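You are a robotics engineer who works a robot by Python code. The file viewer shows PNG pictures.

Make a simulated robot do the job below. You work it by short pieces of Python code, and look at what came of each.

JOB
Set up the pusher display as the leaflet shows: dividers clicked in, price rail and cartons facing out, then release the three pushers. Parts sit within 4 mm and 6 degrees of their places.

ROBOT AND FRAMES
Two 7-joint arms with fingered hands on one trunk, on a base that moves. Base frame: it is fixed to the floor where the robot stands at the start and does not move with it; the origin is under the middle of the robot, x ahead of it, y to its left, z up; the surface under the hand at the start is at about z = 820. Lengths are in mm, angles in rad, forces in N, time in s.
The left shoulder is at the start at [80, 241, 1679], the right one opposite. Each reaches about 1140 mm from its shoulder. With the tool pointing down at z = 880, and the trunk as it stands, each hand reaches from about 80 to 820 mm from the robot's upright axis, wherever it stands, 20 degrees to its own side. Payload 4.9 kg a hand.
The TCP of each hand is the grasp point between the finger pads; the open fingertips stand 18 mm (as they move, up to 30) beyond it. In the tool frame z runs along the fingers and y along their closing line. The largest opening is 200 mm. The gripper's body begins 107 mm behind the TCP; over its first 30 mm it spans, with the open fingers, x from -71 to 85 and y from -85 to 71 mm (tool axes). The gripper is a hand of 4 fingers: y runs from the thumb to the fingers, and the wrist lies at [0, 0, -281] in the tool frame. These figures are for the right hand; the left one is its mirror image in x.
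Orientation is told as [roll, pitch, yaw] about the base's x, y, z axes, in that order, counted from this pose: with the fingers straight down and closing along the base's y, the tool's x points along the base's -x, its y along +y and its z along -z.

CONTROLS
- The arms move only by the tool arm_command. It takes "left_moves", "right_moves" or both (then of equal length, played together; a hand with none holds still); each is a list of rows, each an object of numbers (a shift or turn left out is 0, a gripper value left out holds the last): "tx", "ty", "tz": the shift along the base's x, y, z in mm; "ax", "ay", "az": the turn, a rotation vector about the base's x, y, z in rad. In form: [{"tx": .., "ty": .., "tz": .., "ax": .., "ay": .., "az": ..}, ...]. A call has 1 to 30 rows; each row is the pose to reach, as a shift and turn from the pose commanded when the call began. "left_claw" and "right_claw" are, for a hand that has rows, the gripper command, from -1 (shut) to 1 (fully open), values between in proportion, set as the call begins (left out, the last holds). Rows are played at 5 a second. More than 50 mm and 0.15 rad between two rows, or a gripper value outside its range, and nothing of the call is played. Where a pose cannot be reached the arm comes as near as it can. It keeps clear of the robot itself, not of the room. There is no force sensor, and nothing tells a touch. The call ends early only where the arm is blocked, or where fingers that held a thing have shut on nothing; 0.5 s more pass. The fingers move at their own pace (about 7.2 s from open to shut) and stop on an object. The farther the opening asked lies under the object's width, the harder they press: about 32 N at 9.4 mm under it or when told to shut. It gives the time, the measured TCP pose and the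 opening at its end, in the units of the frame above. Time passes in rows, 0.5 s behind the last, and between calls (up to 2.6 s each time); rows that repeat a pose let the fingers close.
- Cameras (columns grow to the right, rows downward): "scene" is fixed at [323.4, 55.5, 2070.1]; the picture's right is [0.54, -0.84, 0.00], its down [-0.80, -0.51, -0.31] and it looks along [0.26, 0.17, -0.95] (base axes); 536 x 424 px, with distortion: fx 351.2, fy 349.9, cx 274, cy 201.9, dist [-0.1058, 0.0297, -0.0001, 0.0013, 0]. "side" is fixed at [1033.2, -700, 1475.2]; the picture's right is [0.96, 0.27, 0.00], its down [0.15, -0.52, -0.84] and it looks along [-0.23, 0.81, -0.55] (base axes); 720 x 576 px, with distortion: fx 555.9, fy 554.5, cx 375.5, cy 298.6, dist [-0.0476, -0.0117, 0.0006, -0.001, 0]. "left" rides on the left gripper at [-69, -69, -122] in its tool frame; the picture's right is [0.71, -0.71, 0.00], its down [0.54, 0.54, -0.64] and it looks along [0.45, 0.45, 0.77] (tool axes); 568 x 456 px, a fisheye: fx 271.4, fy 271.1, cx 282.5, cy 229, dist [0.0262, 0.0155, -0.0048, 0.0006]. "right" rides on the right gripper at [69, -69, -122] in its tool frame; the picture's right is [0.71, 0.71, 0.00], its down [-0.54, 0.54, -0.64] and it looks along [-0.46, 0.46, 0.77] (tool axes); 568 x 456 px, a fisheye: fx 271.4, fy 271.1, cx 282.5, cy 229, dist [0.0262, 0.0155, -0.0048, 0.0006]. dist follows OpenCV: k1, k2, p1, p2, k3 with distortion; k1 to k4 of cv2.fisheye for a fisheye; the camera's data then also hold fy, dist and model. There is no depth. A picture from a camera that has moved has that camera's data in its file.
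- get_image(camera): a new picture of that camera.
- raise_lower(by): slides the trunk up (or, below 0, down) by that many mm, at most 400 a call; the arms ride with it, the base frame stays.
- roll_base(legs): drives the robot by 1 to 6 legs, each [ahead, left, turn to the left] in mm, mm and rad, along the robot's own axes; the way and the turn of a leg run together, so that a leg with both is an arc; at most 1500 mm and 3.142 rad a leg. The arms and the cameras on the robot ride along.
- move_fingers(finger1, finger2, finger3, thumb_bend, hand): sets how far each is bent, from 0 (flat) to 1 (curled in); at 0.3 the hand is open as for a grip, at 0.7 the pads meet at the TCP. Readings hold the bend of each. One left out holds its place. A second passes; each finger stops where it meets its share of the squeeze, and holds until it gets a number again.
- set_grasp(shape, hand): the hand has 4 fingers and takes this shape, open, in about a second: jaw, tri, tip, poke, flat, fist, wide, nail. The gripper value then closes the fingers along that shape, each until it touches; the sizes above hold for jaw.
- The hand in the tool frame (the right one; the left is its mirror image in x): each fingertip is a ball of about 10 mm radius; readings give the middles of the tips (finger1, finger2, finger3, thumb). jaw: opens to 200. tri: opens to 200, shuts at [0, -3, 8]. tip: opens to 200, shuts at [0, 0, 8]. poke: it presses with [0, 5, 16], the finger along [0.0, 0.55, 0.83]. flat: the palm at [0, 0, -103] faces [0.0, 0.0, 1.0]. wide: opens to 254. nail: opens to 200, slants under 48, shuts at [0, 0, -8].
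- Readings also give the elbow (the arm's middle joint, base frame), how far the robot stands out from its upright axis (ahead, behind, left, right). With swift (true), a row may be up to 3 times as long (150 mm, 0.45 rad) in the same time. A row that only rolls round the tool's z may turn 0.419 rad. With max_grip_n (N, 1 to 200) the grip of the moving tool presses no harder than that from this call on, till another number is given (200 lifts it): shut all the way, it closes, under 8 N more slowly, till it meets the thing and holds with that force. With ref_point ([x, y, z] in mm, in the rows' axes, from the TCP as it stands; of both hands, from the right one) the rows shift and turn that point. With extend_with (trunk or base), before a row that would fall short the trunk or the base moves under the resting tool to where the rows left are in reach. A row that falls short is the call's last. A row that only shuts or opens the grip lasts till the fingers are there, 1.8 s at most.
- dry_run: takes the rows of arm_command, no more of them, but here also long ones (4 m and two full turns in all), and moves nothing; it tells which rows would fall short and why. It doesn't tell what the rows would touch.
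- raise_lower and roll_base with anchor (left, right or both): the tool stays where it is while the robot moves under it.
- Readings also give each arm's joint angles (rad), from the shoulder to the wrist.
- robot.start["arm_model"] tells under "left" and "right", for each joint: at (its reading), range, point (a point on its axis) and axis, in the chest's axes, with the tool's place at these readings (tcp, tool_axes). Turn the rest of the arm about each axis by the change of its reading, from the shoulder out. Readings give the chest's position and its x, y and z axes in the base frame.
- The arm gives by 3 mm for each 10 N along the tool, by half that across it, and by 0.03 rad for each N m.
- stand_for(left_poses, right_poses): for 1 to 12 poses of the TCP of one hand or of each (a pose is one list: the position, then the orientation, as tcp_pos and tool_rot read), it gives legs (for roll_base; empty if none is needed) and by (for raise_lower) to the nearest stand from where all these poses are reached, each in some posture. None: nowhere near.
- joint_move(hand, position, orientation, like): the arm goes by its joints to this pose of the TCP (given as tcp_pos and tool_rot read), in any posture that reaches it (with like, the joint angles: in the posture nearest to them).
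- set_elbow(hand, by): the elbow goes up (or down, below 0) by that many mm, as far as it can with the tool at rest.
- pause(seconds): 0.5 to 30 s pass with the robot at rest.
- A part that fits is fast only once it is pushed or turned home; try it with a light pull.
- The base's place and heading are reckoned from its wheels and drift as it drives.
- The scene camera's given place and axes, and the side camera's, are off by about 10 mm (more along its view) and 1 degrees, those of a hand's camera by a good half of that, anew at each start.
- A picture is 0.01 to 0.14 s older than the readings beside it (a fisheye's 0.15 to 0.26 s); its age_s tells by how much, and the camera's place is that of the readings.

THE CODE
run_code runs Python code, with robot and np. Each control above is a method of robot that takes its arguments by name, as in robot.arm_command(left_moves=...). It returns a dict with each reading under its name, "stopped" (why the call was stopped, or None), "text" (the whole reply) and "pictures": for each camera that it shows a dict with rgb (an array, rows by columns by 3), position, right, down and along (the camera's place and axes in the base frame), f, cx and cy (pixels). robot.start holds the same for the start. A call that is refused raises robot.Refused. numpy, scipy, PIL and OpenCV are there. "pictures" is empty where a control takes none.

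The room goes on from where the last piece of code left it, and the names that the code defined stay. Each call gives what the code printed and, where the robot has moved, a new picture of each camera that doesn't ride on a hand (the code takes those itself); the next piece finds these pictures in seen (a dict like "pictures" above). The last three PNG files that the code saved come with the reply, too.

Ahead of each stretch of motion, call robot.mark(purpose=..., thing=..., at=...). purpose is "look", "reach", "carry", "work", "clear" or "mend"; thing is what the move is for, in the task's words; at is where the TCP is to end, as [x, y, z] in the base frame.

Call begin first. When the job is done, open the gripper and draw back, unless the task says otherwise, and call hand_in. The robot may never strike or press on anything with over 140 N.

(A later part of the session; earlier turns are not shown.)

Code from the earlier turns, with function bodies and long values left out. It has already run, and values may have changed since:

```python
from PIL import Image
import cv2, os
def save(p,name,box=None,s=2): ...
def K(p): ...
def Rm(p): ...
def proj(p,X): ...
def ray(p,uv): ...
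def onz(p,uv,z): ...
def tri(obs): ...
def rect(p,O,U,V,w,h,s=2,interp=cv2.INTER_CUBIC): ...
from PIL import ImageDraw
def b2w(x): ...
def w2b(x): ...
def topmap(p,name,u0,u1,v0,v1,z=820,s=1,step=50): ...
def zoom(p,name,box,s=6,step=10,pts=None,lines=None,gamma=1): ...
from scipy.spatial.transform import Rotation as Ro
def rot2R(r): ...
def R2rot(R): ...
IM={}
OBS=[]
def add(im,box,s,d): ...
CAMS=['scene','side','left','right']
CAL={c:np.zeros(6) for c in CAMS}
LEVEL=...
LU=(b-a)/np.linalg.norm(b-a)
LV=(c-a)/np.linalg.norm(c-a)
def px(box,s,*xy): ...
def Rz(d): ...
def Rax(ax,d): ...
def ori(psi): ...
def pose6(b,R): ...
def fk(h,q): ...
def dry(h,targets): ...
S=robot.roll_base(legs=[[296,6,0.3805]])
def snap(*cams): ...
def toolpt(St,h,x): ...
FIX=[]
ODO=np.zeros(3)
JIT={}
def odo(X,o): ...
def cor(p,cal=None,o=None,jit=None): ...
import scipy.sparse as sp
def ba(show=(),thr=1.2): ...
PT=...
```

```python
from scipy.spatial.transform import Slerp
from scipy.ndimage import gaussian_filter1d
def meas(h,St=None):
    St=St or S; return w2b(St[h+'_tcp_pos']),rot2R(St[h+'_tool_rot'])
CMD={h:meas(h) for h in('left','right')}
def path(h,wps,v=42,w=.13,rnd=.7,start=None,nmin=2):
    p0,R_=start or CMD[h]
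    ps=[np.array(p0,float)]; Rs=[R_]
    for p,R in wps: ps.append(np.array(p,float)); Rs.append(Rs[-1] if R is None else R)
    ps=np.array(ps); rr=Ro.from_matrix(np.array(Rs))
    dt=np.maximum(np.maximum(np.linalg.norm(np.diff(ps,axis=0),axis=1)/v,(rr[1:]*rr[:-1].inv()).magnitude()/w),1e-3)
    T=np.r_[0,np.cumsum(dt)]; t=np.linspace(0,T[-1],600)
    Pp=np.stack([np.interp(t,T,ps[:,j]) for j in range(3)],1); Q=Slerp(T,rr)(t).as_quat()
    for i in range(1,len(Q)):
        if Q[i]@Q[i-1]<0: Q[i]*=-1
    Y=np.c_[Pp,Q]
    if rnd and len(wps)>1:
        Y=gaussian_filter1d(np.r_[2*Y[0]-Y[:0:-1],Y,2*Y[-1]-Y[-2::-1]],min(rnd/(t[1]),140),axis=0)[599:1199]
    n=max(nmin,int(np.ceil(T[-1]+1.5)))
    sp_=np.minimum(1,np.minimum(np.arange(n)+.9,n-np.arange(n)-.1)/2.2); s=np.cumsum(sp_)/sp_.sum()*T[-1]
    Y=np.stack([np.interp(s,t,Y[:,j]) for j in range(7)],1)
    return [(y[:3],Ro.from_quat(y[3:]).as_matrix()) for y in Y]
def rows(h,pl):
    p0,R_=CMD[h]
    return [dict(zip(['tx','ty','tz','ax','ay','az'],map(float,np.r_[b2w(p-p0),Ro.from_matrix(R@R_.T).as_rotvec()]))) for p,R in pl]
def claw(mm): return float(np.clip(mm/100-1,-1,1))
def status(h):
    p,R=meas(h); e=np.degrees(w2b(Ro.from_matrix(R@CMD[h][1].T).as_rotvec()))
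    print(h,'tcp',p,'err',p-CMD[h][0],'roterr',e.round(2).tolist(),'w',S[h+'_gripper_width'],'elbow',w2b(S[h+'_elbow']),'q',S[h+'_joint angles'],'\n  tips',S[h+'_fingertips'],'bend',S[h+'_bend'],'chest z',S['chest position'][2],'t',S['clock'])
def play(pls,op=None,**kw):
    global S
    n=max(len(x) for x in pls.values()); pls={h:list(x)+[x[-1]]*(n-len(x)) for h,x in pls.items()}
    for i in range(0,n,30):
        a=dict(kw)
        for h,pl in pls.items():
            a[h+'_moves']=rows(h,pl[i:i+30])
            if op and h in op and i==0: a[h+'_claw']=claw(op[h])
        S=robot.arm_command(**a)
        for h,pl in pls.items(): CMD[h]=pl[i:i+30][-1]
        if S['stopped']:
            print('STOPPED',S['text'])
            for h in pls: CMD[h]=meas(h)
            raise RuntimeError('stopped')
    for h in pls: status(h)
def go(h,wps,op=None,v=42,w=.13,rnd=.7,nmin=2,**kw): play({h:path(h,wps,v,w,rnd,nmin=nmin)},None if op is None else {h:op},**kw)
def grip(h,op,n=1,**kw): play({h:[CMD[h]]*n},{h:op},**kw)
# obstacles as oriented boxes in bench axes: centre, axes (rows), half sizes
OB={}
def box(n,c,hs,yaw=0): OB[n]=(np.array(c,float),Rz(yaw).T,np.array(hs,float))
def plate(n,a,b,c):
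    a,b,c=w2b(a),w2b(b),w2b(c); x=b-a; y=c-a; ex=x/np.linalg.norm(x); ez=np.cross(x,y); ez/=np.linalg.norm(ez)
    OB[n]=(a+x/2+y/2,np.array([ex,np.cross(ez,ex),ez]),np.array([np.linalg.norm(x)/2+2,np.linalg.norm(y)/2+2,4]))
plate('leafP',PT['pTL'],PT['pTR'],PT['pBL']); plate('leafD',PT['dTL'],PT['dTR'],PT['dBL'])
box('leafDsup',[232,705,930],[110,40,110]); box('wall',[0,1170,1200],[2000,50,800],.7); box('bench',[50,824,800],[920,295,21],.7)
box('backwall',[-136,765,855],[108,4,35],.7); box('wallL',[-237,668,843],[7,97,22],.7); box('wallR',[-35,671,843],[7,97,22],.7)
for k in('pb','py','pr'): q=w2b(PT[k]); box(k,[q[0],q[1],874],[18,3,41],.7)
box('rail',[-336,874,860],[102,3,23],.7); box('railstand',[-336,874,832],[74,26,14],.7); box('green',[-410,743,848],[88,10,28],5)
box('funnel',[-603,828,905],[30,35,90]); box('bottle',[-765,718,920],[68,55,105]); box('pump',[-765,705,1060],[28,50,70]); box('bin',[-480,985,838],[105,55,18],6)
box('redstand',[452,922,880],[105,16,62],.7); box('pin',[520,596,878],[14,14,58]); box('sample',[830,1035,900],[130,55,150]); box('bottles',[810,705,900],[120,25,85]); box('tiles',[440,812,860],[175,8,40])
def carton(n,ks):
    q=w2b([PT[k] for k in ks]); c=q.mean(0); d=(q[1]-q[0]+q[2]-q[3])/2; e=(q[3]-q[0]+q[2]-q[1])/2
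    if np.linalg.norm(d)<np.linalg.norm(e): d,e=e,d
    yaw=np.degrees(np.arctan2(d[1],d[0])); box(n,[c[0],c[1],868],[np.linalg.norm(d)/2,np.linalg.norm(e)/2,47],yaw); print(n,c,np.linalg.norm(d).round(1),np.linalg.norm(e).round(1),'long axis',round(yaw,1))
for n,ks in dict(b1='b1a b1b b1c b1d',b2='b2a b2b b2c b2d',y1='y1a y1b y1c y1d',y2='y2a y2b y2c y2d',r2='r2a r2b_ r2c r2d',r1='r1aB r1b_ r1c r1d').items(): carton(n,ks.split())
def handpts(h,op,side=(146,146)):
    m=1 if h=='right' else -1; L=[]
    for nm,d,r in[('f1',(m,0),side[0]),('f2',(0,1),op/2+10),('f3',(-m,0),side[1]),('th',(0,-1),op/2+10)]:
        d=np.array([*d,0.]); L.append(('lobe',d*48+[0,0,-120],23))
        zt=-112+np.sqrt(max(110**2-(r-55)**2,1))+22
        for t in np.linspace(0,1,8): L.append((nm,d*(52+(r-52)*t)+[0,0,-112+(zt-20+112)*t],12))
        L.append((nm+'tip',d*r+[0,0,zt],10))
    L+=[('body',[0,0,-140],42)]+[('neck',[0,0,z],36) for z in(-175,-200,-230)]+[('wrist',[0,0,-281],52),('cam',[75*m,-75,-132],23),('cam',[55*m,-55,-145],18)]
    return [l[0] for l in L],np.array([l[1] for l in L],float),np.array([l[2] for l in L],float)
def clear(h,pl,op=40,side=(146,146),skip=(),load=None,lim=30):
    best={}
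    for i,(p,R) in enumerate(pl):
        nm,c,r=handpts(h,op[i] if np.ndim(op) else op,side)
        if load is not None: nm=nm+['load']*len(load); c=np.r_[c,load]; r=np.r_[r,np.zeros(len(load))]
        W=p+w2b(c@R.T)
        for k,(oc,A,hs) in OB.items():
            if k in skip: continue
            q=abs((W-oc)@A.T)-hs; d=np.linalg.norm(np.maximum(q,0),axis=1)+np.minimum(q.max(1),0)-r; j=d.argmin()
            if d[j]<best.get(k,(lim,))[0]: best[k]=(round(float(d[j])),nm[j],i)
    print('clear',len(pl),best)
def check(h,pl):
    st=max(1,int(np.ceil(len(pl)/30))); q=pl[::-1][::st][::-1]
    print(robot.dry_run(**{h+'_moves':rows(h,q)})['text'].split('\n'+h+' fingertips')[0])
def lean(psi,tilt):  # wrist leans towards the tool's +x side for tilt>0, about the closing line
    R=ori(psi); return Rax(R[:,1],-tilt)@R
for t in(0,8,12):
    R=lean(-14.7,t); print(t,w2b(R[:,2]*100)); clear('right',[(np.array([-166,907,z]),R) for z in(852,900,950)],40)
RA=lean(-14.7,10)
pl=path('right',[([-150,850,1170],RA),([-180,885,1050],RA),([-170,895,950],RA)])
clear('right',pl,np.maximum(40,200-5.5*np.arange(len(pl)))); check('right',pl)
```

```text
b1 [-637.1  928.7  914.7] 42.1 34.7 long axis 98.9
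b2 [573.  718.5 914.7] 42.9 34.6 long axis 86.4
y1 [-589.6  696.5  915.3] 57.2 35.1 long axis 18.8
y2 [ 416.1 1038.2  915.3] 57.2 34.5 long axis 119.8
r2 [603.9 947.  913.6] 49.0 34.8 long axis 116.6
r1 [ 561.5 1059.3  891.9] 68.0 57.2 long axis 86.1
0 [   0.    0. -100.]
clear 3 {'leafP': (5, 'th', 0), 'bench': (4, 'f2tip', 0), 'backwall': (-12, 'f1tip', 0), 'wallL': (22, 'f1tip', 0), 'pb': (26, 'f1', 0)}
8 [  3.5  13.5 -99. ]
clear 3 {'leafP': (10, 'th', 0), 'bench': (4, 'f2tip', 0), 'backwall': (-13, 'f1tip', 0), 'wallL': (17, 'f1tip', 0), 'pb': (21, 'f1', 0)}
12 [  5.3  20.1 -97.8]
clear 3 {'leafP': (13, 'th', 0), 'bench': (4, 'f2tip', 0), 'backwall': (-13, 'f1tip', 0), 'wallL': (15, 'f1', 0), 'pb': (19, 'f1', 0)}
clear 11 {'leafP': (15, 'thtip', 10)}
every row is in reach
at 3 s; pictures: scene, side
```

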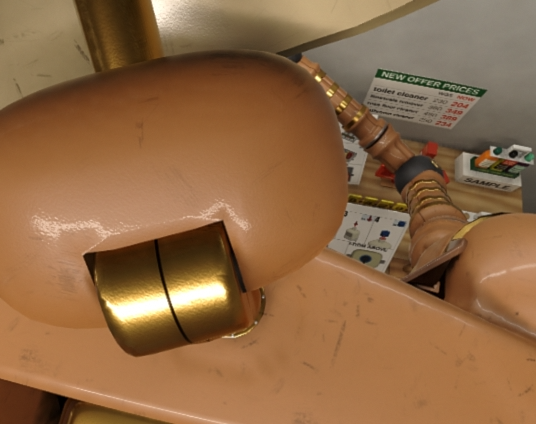

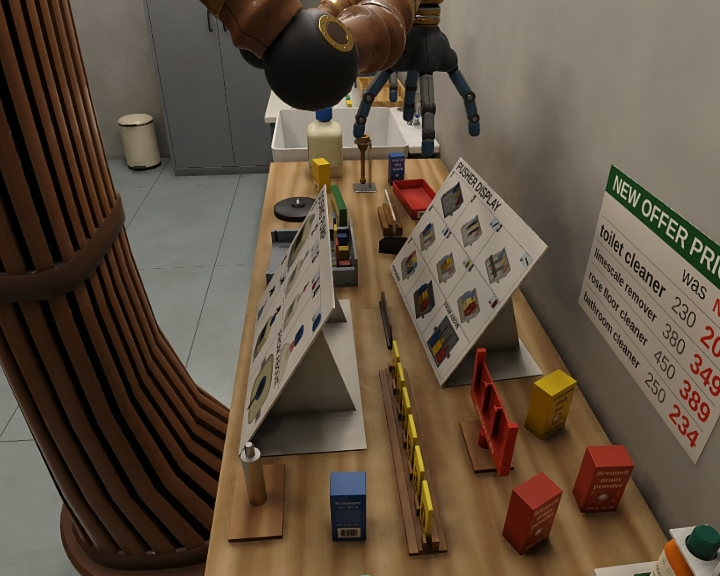

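```python
def mark(purpose,thing,b): robot.mark(purpose=purpose,thing=thing,at=[round(float(x),1) for x in b2w(b)])
box('r1',[562.5,1058.5,868],[24.5,17.5,47],87.5)
mark('reach','first divider',[-166,907,854])
S=robot.set_grasp(shape='tip',hand='right'); status('right')
n=snap('right','side'); save(IM[n[0]],'a.png'); zoom(IM[n[1]],'b.png',(320,0,520,170),6,gamma=.7)
```

```text
right tcp [  -2.7  878.3 1180.5] err [ 2.  -1.4  0.5] roterr [0.11, 0.0, 0.0] w 199.9 elbow [ 354.2  688.4 1360.9] q [0.34, 0.752, -1.288, 1.751, 0.763, -1.894, -0.424] 
  tips [[145.6, 0.4, -12.9], [0.3, 109.5, 8.0], [-145.9, 0.2, -12.2], [-0.4, -109.6, 7.9]] bend [0.0, 0.3, 0.0, 0.3] chest z 1679.5 t 4.2
snap ['right2', 'side2']
at 4 s; pictures: scene, side, a.png, b.png
```

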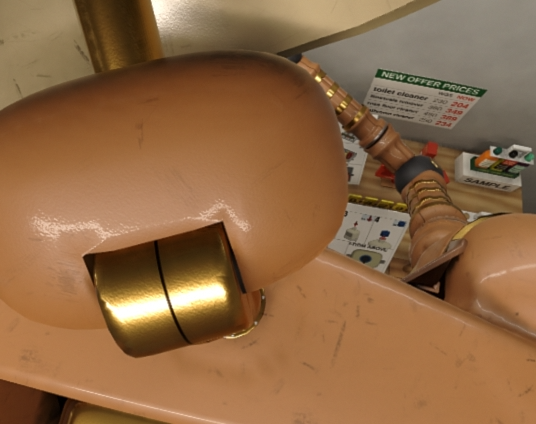

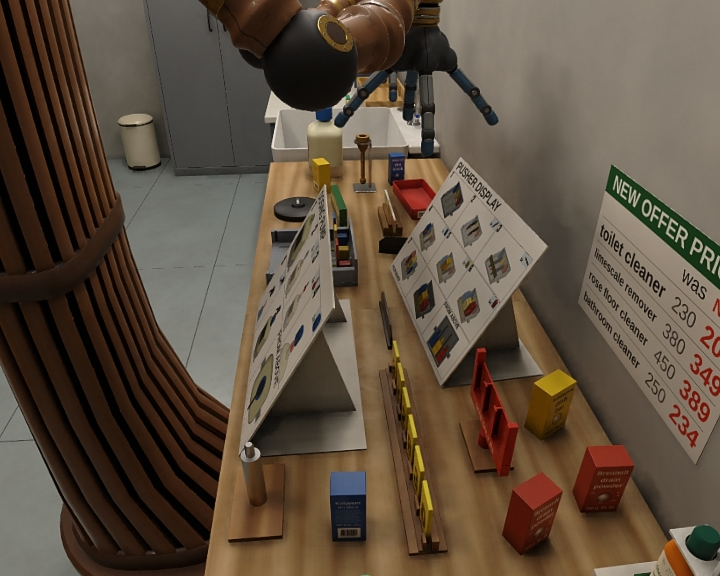

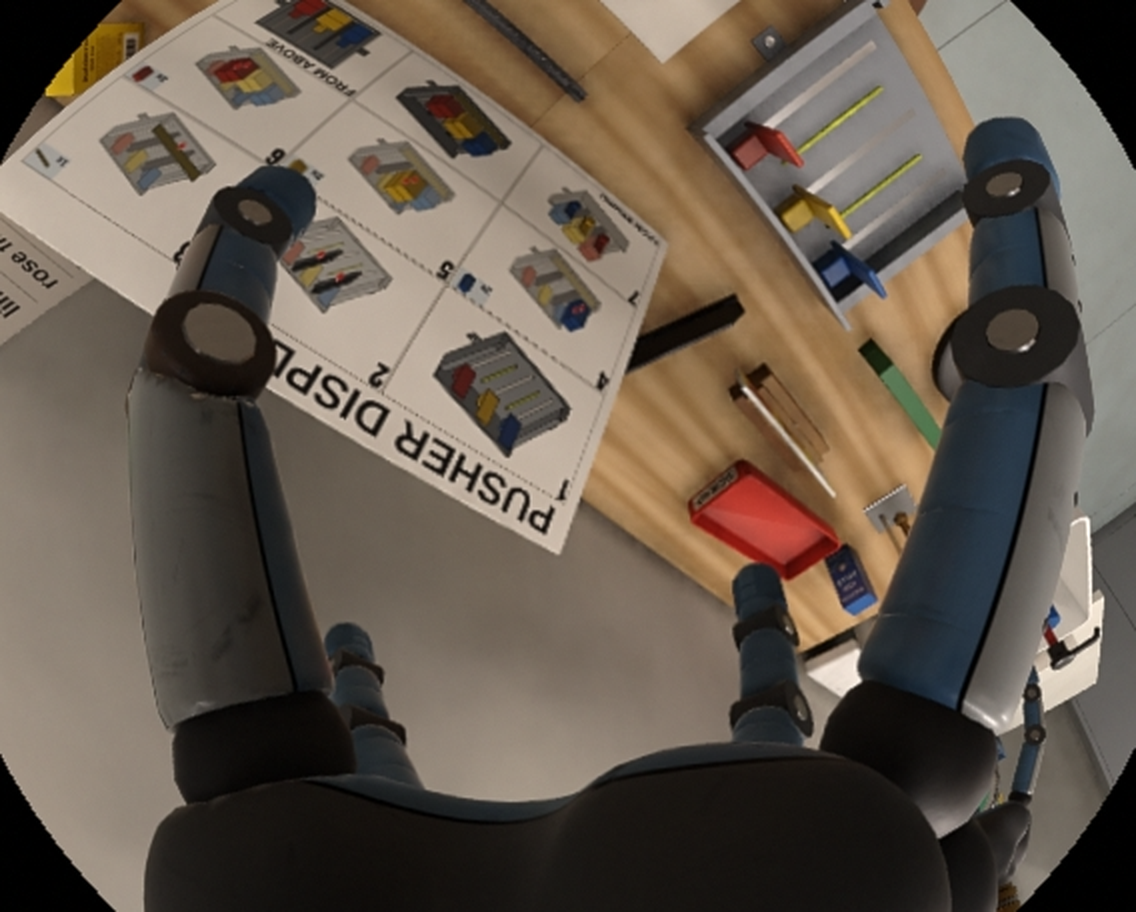

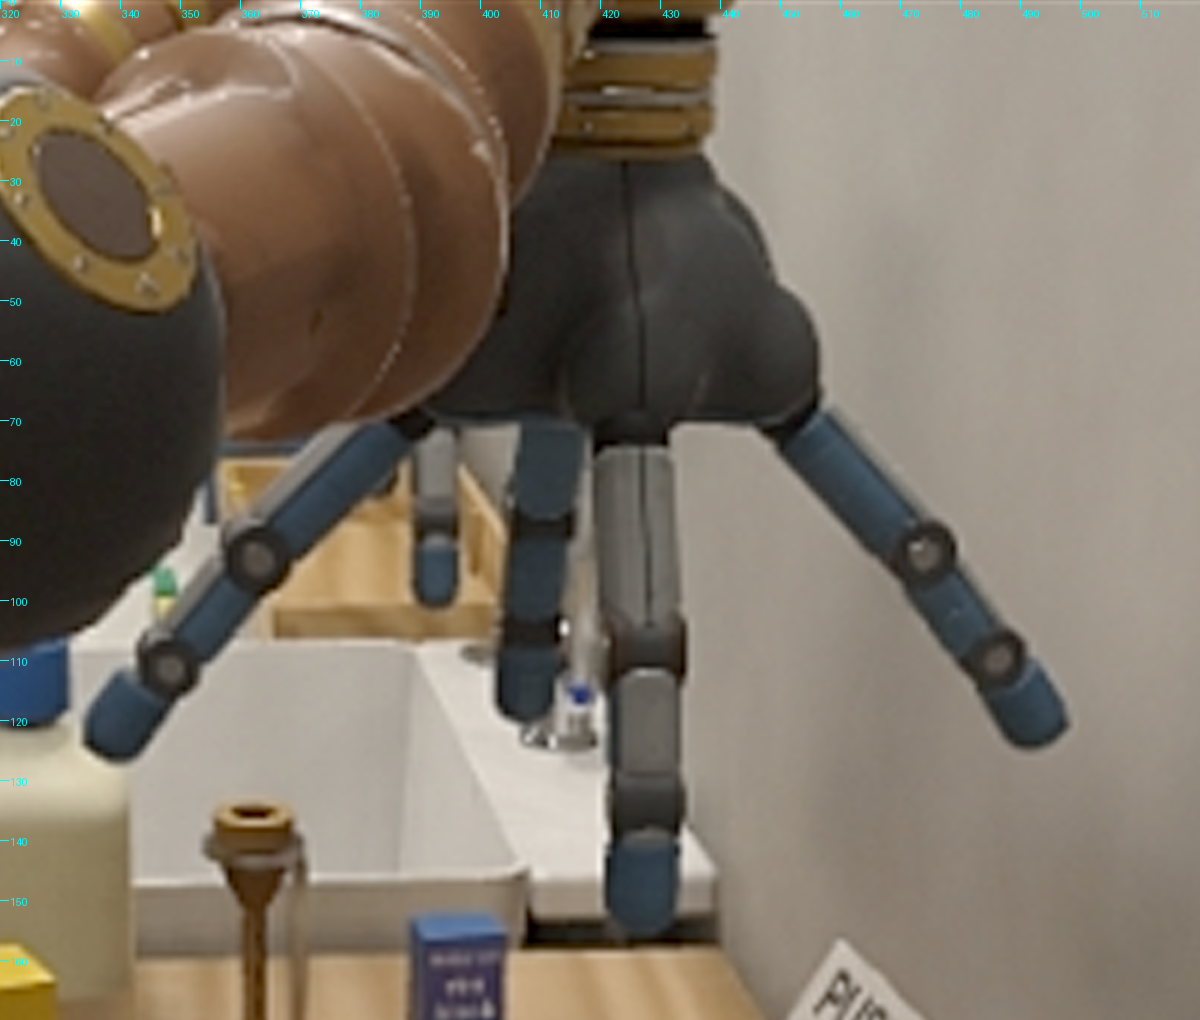

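```python
S=robot.move_fingers(hand='right',finger1=0.3,finger2=0.63,thumb_bend=0.63); status('right')
RA=lean(-14.7,2)
pl=path('right',[([-150,850,1170],RA),([-182,875,1060],RA),([-176,885,975],RA)])
clear('right',pl,np.maximum(40,200-5.5*np.arange(len(pl))),side=(110,146))
play({'right':pl})
n=snap('right','side'); save(IM[n[0]],'a.png',s=2.5); zoom(IM[n[1]],'b.png',(300,100,480,280),6,gamma=.7)
```

```text
right tcp [  -2.1  878.7 1181.7] err [ 2.6 -0.9  1.7] roterr [0.11, 0.0, 0.0] w 97.9 elbow [ 355.9  686.5 1358.4] q [0.344, 0.75, -1.288, 1.758, 0.763, -1.897, -0.422] 
  tips [[109.5, 0.3, 7.4], [0.1, 26.4, 8.2], [-145.9, 0.2, -12.2], [-0.3, -28.2, 8.2]] bend [0.3, 0.63, 0.0, 0.63] chest z 1679.5 t 6.1
clear 10 {'leafP': (18, 'f3', 7)}
right tcp [-173.4  883.8  976.9] err [ 2.6 -1.2  1.9] roterr [0.09, 0.09, 0.07] w 97.9 elbow [ 185.1  683.5 1373.1] q [-0.204, 0.782, -1.25, 0.997, 0.712, -1.36, -0.141] 
  tips [[109.5, 0.3, 7.4], [0.1, 26.4, 8.2], [-145.9, 0.2, -12.2], [-0.3, -28.2, 8.2]] bend [0.3, 0.63, 0.0, 0.63] chest z 1679.4 t 8.7
snap ['right3', 'side3']
at 9 s; pictures: scene, side, a.png, b.png
```

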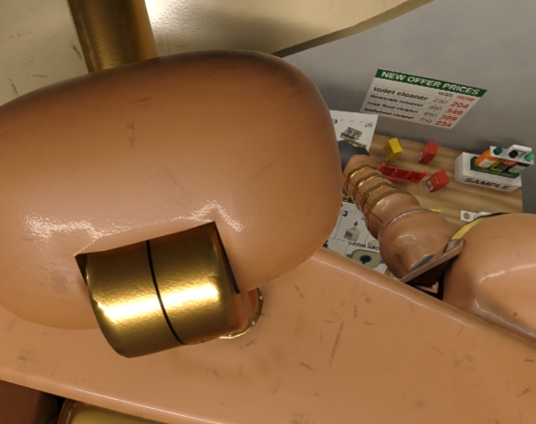

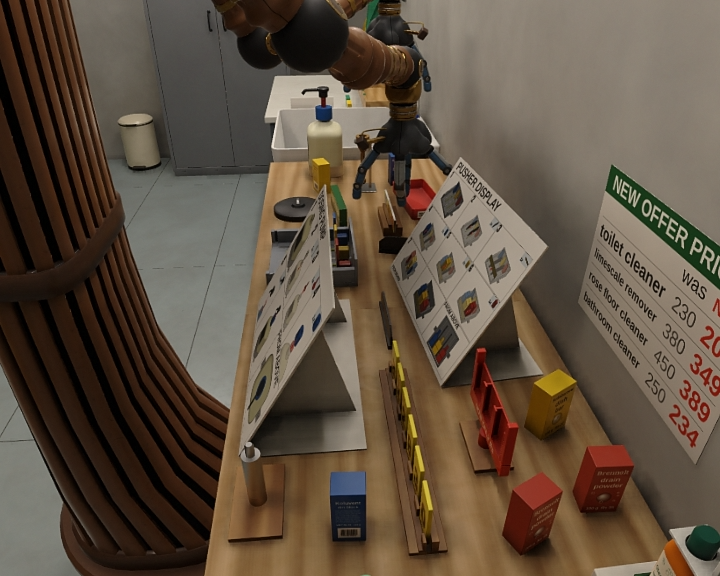

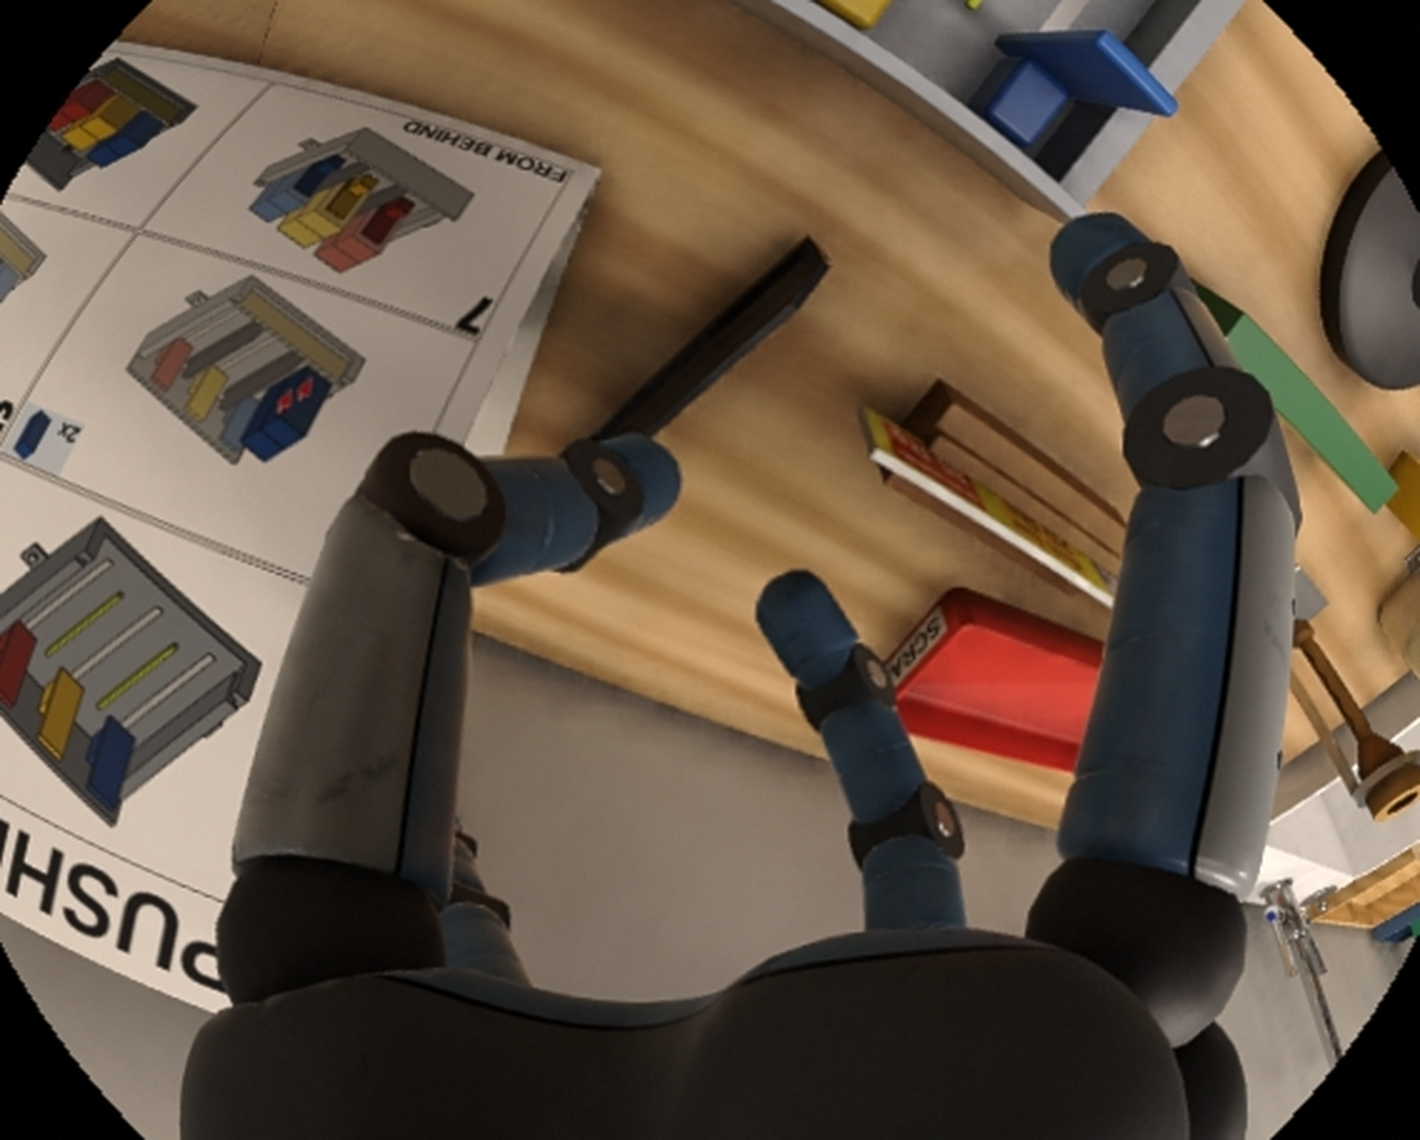

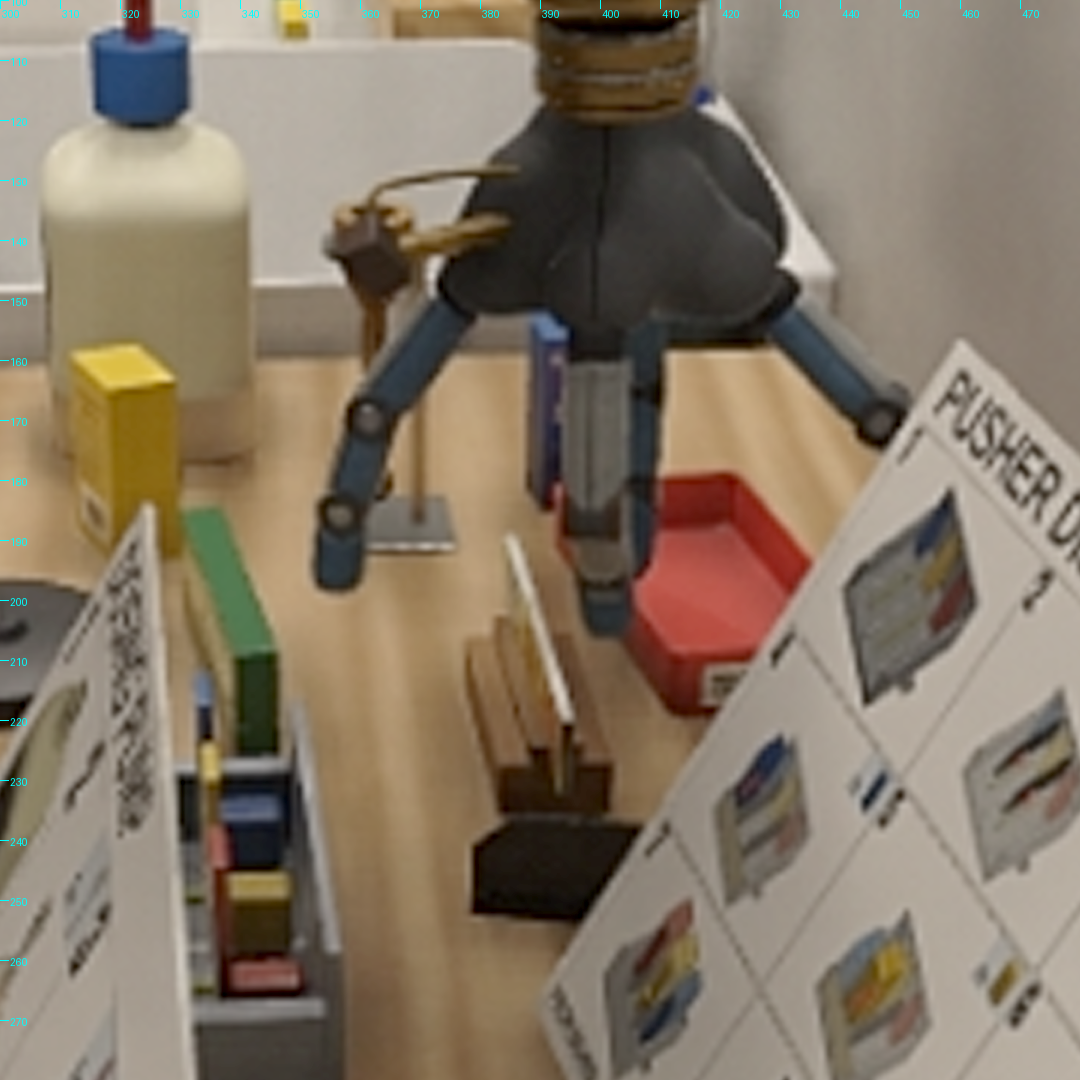

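```python
CMD['right']=meas('right'); CMD['left']=meas('left')
a,b,c=PT['pTL'],PT['pTR'],PT['pBL']
LU=(b-a)/np.linalg.norm(b-a); LV=(c-a)/np.linalg.norm(c-a)
Image.fromarray(rect(cor('right3'),a+LV*110,LU,LV,260,190,6)).save('a.png')
zoom(IM['right3'],'b.png',(200,0,568,280),4,gamma=.55)
def intool(im,h,uv,axis,val):
    p=cor(im); St=IM[im]['S']; R=rot2R(St[h+'_tool_rot']); o=R.T@(p['position']-St[h+'_tcp_pos']); d=ray(p,uv)@R
    return o+d*((val-o[axis])/d[:,axis])[:,None]
print(intool('right3','right',px((-.3,-.3),2.5,(447,484),(609,476),(875,672),(944,818)),0,11.5))
print(intool('right3','right',px((-.3,-.3),2.5,(1194,419),(1127,272)),1,-11.5))
```

```text
[[ 11.5 -62.2 -42.6]
 [ 11.5 -36.3 -11.8]
 [ 11.5  50.7  -6.7]
 [ 11.5  71.  -42.6]]
[[ 92.3 -11.5 -60.7]
 [104.  -11.5 -26.4]]
at 9 s; pictures: a.png, b.png
```

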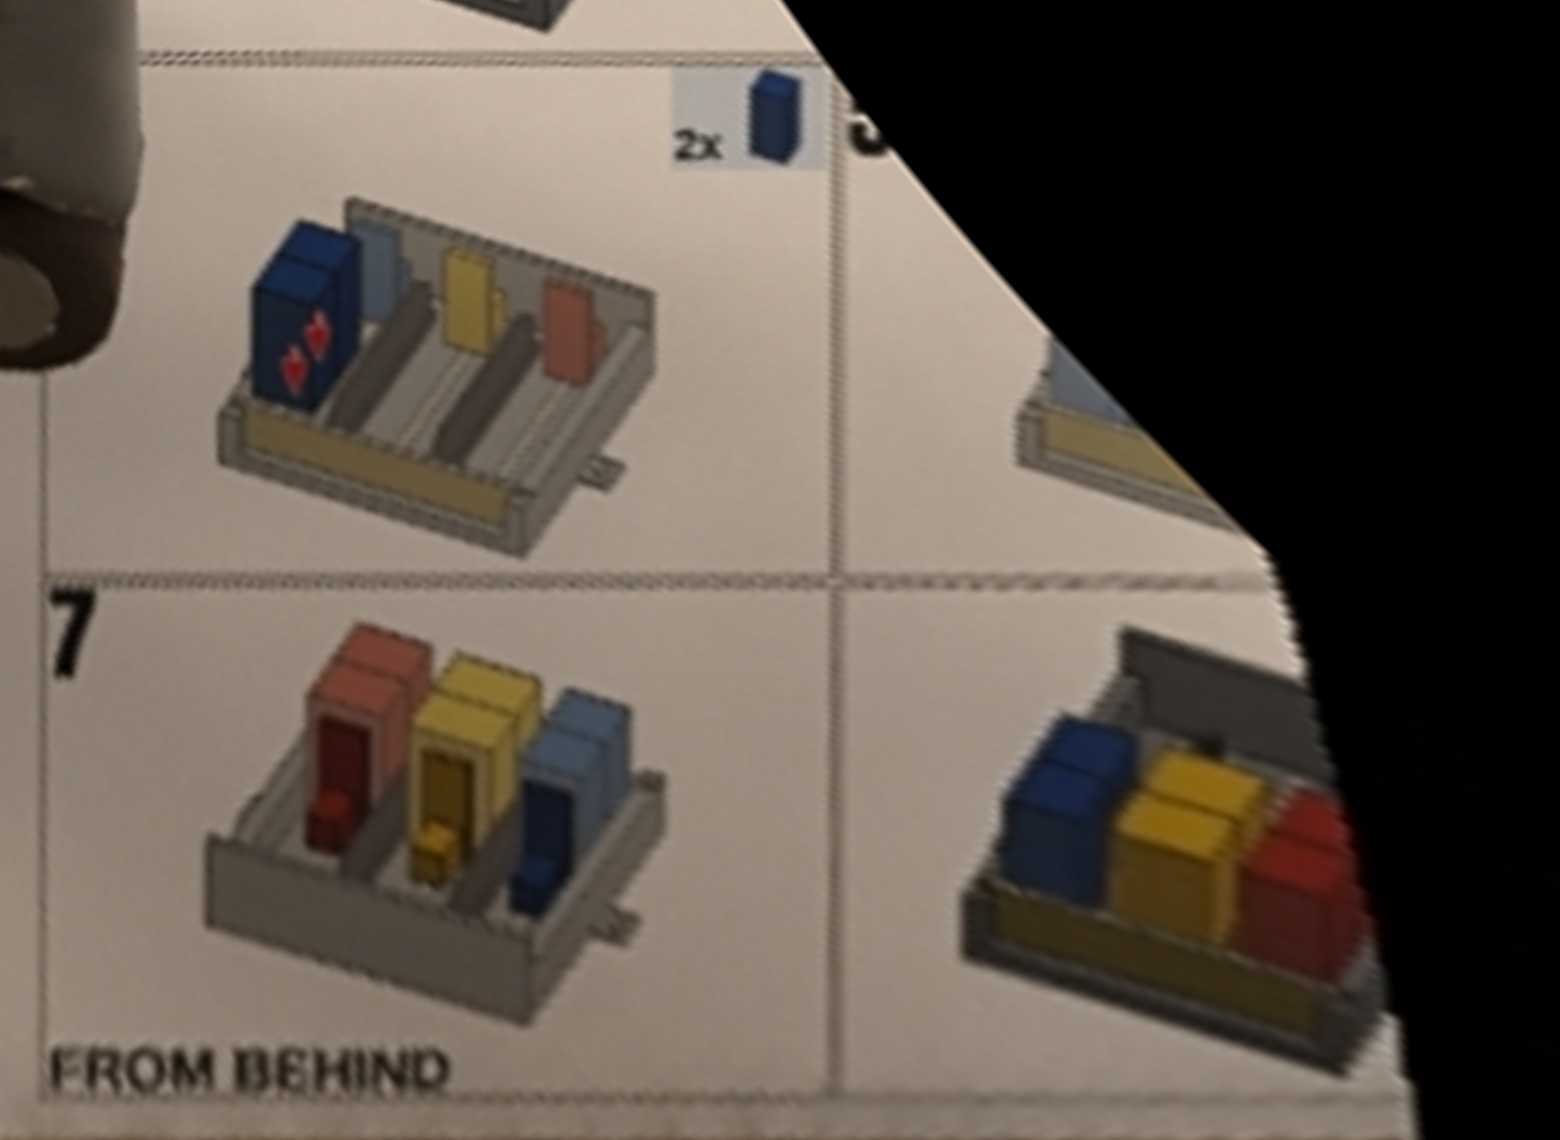

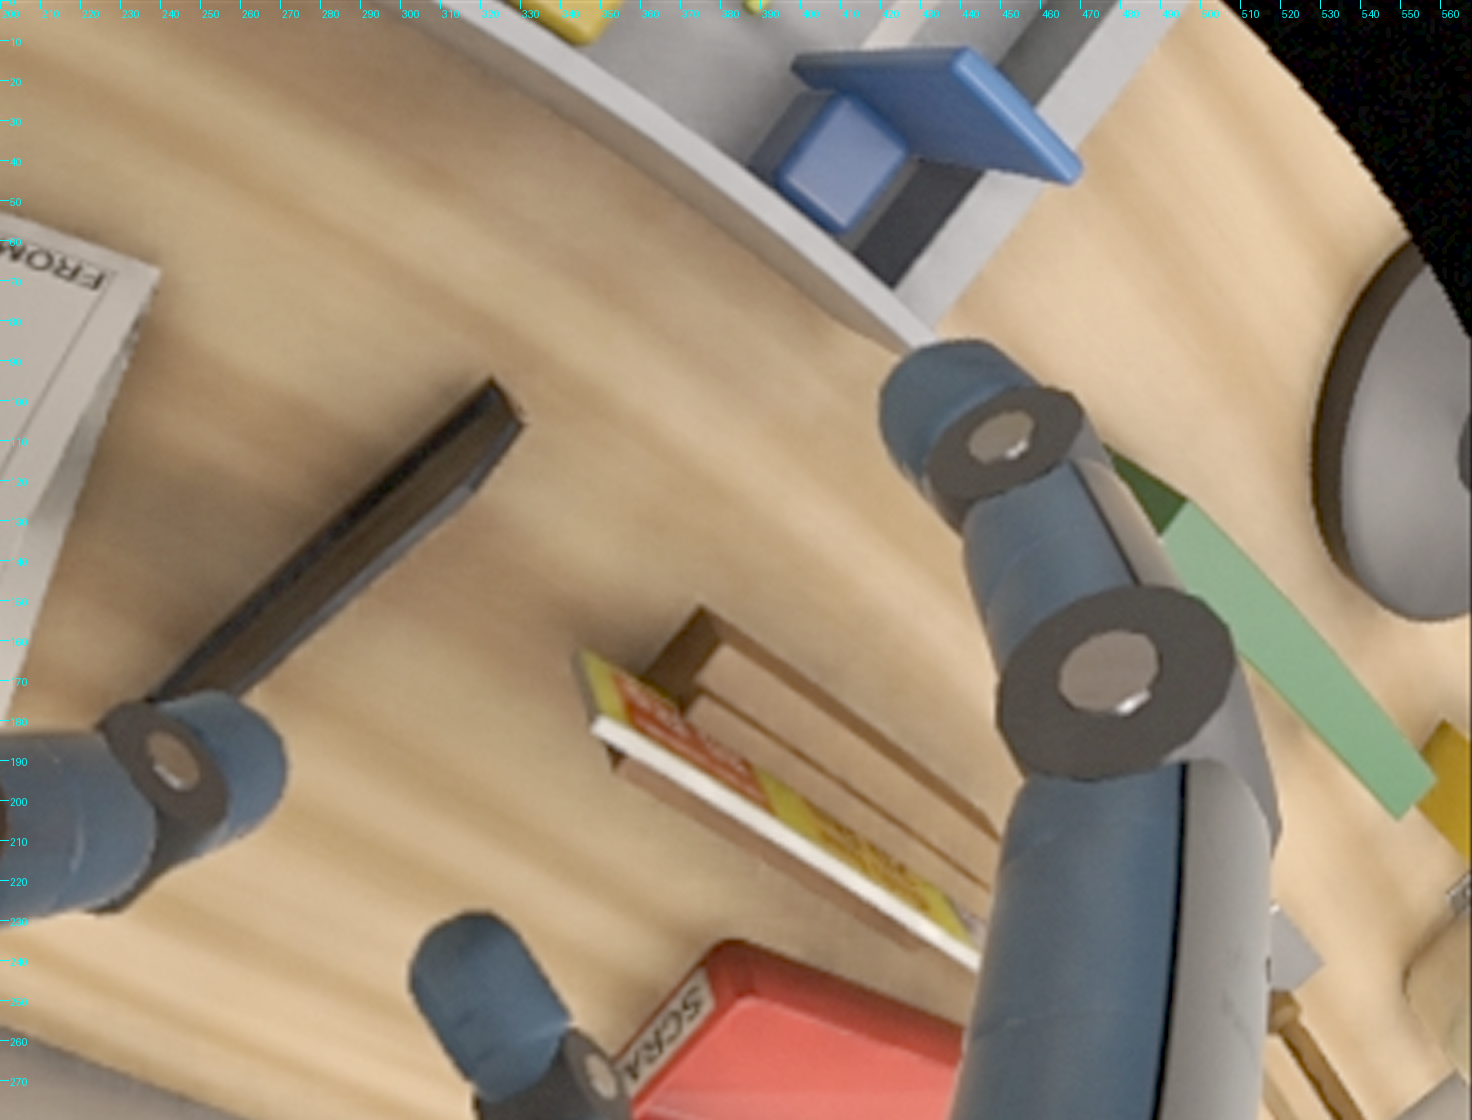

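```python
def sph_outline(p,C,r,n=40):
    d=C-p['position']; L=np.linalg.norm(d); d/=L; a=np.cross(d,[.3,.2,1]); a/=np.linalg.norm(a); b=np.cross(d,a); t=np.linspace(0,2*np.pi,n)[:,None]
    return C-d*r*r/L+r*np.sqrt(1-(r/L)**2)*(np.cos(t)*a+np.sin(t)*b)
for c in('left0','right0'): IM[c]['S']={k:v for k,v in robot.start.items() if k not in('pictures','text')}
def tipsheet(name,items,h):
    sheet=Image.new('RGB',(1600,400*((len(items)+3)//4))); out=[]
    for j,(im,i) in enumerate(items):
        p=cor(im); St=IM[im]['S']; C=toolpt(St,h,St[h+'_fingertips'][i]); uv=np.round(proj(p,C)[0]).astype(int)
        sheet.paste(zoom(p,None,(uv[0]-40,uv[1]-40,uv[0]+40,uv[1]+40),5,step=20,pts=sph_outline(p,C,10),gamma=.6),(400*(j%4),400*(j//4)))
    sheet.save(name)
TI=[('right1',0),('right1',1),('right1',2),('right1',3),('right2',0),('right2',1),('right2',2),('right2',3),('right3',0),('right3',1),('right3',3)]
tipsheet('a.png',TI,'right'); tipsheet('b.png',[('left1',i) for i in range(4)],'left')
```

```text
at 9 s; pictures: a.png, b.png
```

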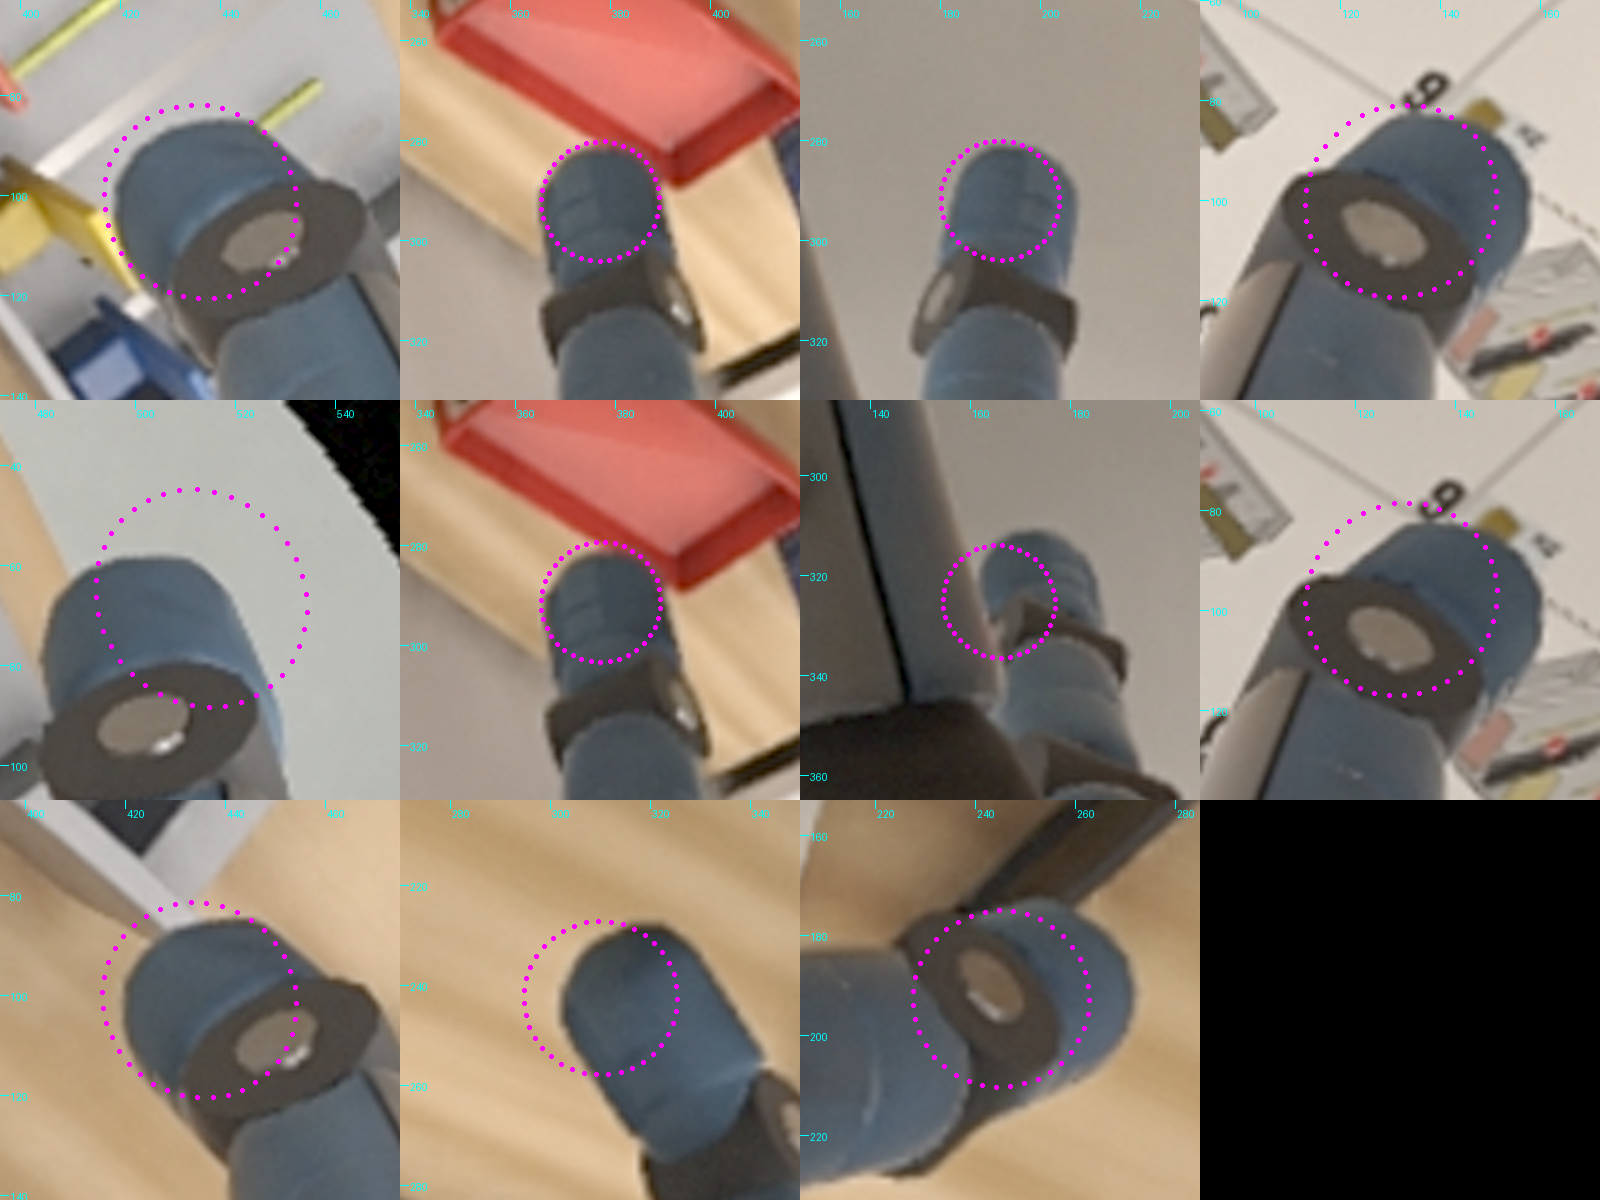

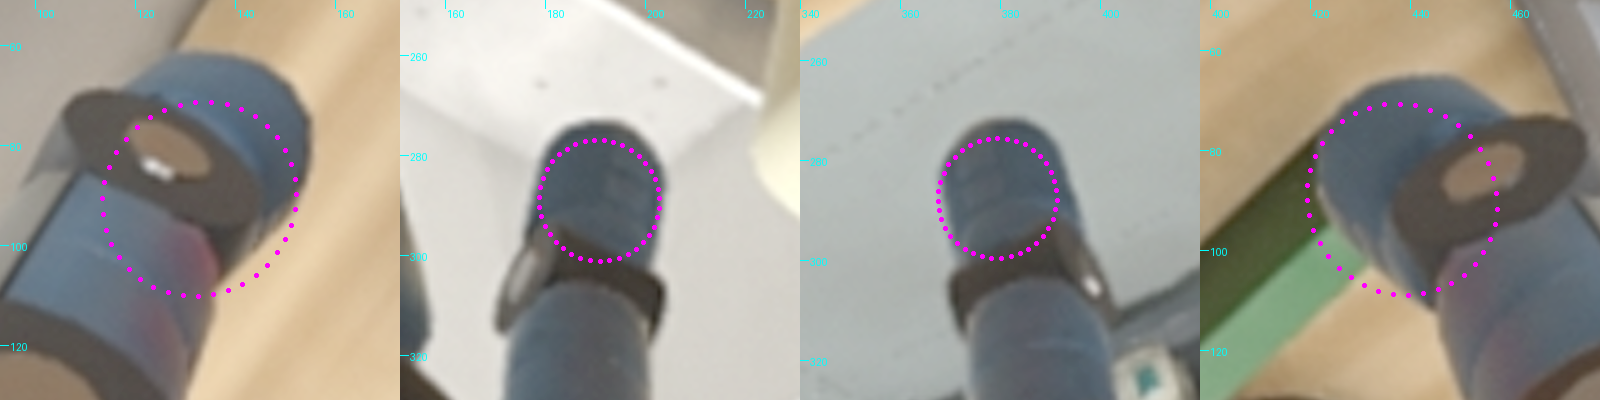

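```python
def sheet(name,items,half=20,s=8,cols=5,gamma=.6):
    w=2*half*s; sh=Image.new('RGB',(w*cols,w*((len(items)+cols-1)//cols)))
    for j,(im,x,y) in enumerate(items):
        t=zoom(IM[im],None,(x-half,y-half,x+half,y+half),s,step=0,gamma=gamma); d=ImageDraw.Draw(t)
        c=w//2; d.line([(c-6,c),(c+6,c)],fill=(255,0,255)); d.line([(c,c-6),(c,c+6)],fill=(255,0,255)); d.text((2,2),f'{j} {im} {x:.1f},{y:.1f}',fill=(0,255,255))
        sh.paste(t,(w*(j%cols),w*(j//cols)))
    sh.save(name)
PIN=[('right1',3,.3,2,109,166),('right1',3,.3,3,129,106),('right1',0,.3,2,475,168),('right1',0,.3,3,449,109),('right1',1,.3,2,401,357),('right1',1,.3,3,393,313),('right1',2,.3,2,176,355),('right1',2,.3,3,179,312),
('right2',0,0,2,505,165),('right2',0,0,3,501,92),('right3',3,.63,2,178,193),('right3',3,.63,3,243,190),('right3',1,.63,2,377,327),('right3',1,.63,3,350,269),('right3',0,.3,2,477,168),('right3',0,.3,3,450,109)]
PINL=[('left1',0,.3,2,101,132),('left1',0,.3,3,126,80),('left1',3,.3,2,485,135),('left1',3,.3,3,455,84),('left1',1,.3,2,171,346),('left1',1,.3,3,174,304),('left1',2,.3,2,407,344),('left1',2,.3,3,398,303)]
sheet('a.png',[(p[0],p[4],p[5]) for p in PIN]); sheet('b.png',[(p[0],p[4],p[5]) for p in PINL])
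for im in('right0','right2','right3','left0'):
    h=IM[im]['cam']; St=IM[im]['S']; R=rot2R(St[h+'_tool_rot']); print(im,R.T@(IM[im]['position']-St[h+'_tcp_pos']),(Rm(IM[im])@R).round(4).tolist())
```

```text
right0 [  69.7  -68.2 -120.1] [[0.7063, 0.7079, 0.0004], [-0.5415, 0.5407, -0.6438], [-0.456, 0.4545, 0.7651]]
right2 [  67.9  -67.4 -119.9] [[0.7075, 0.7068, 0.0], [-0.5406, 0.5412, -0.6441], [-0.4552, 0.4557, 0.765]]
right3 [  69.8  -67.9 -119.2] [[0.707, 0.7072, -0.0019], [-0.5432, 0.5412, -0.6419], [-0.453, 0.4549, 0.7668]]
left0 [ -69.3  -70.  -122.2] [[0.7075, -0.7067, -0.0011], [0.5416, 0.5431, -0.6417], [0.4541, 0.4533, 0.7671]]
at 9 s; pictures: a.png, b.png
```

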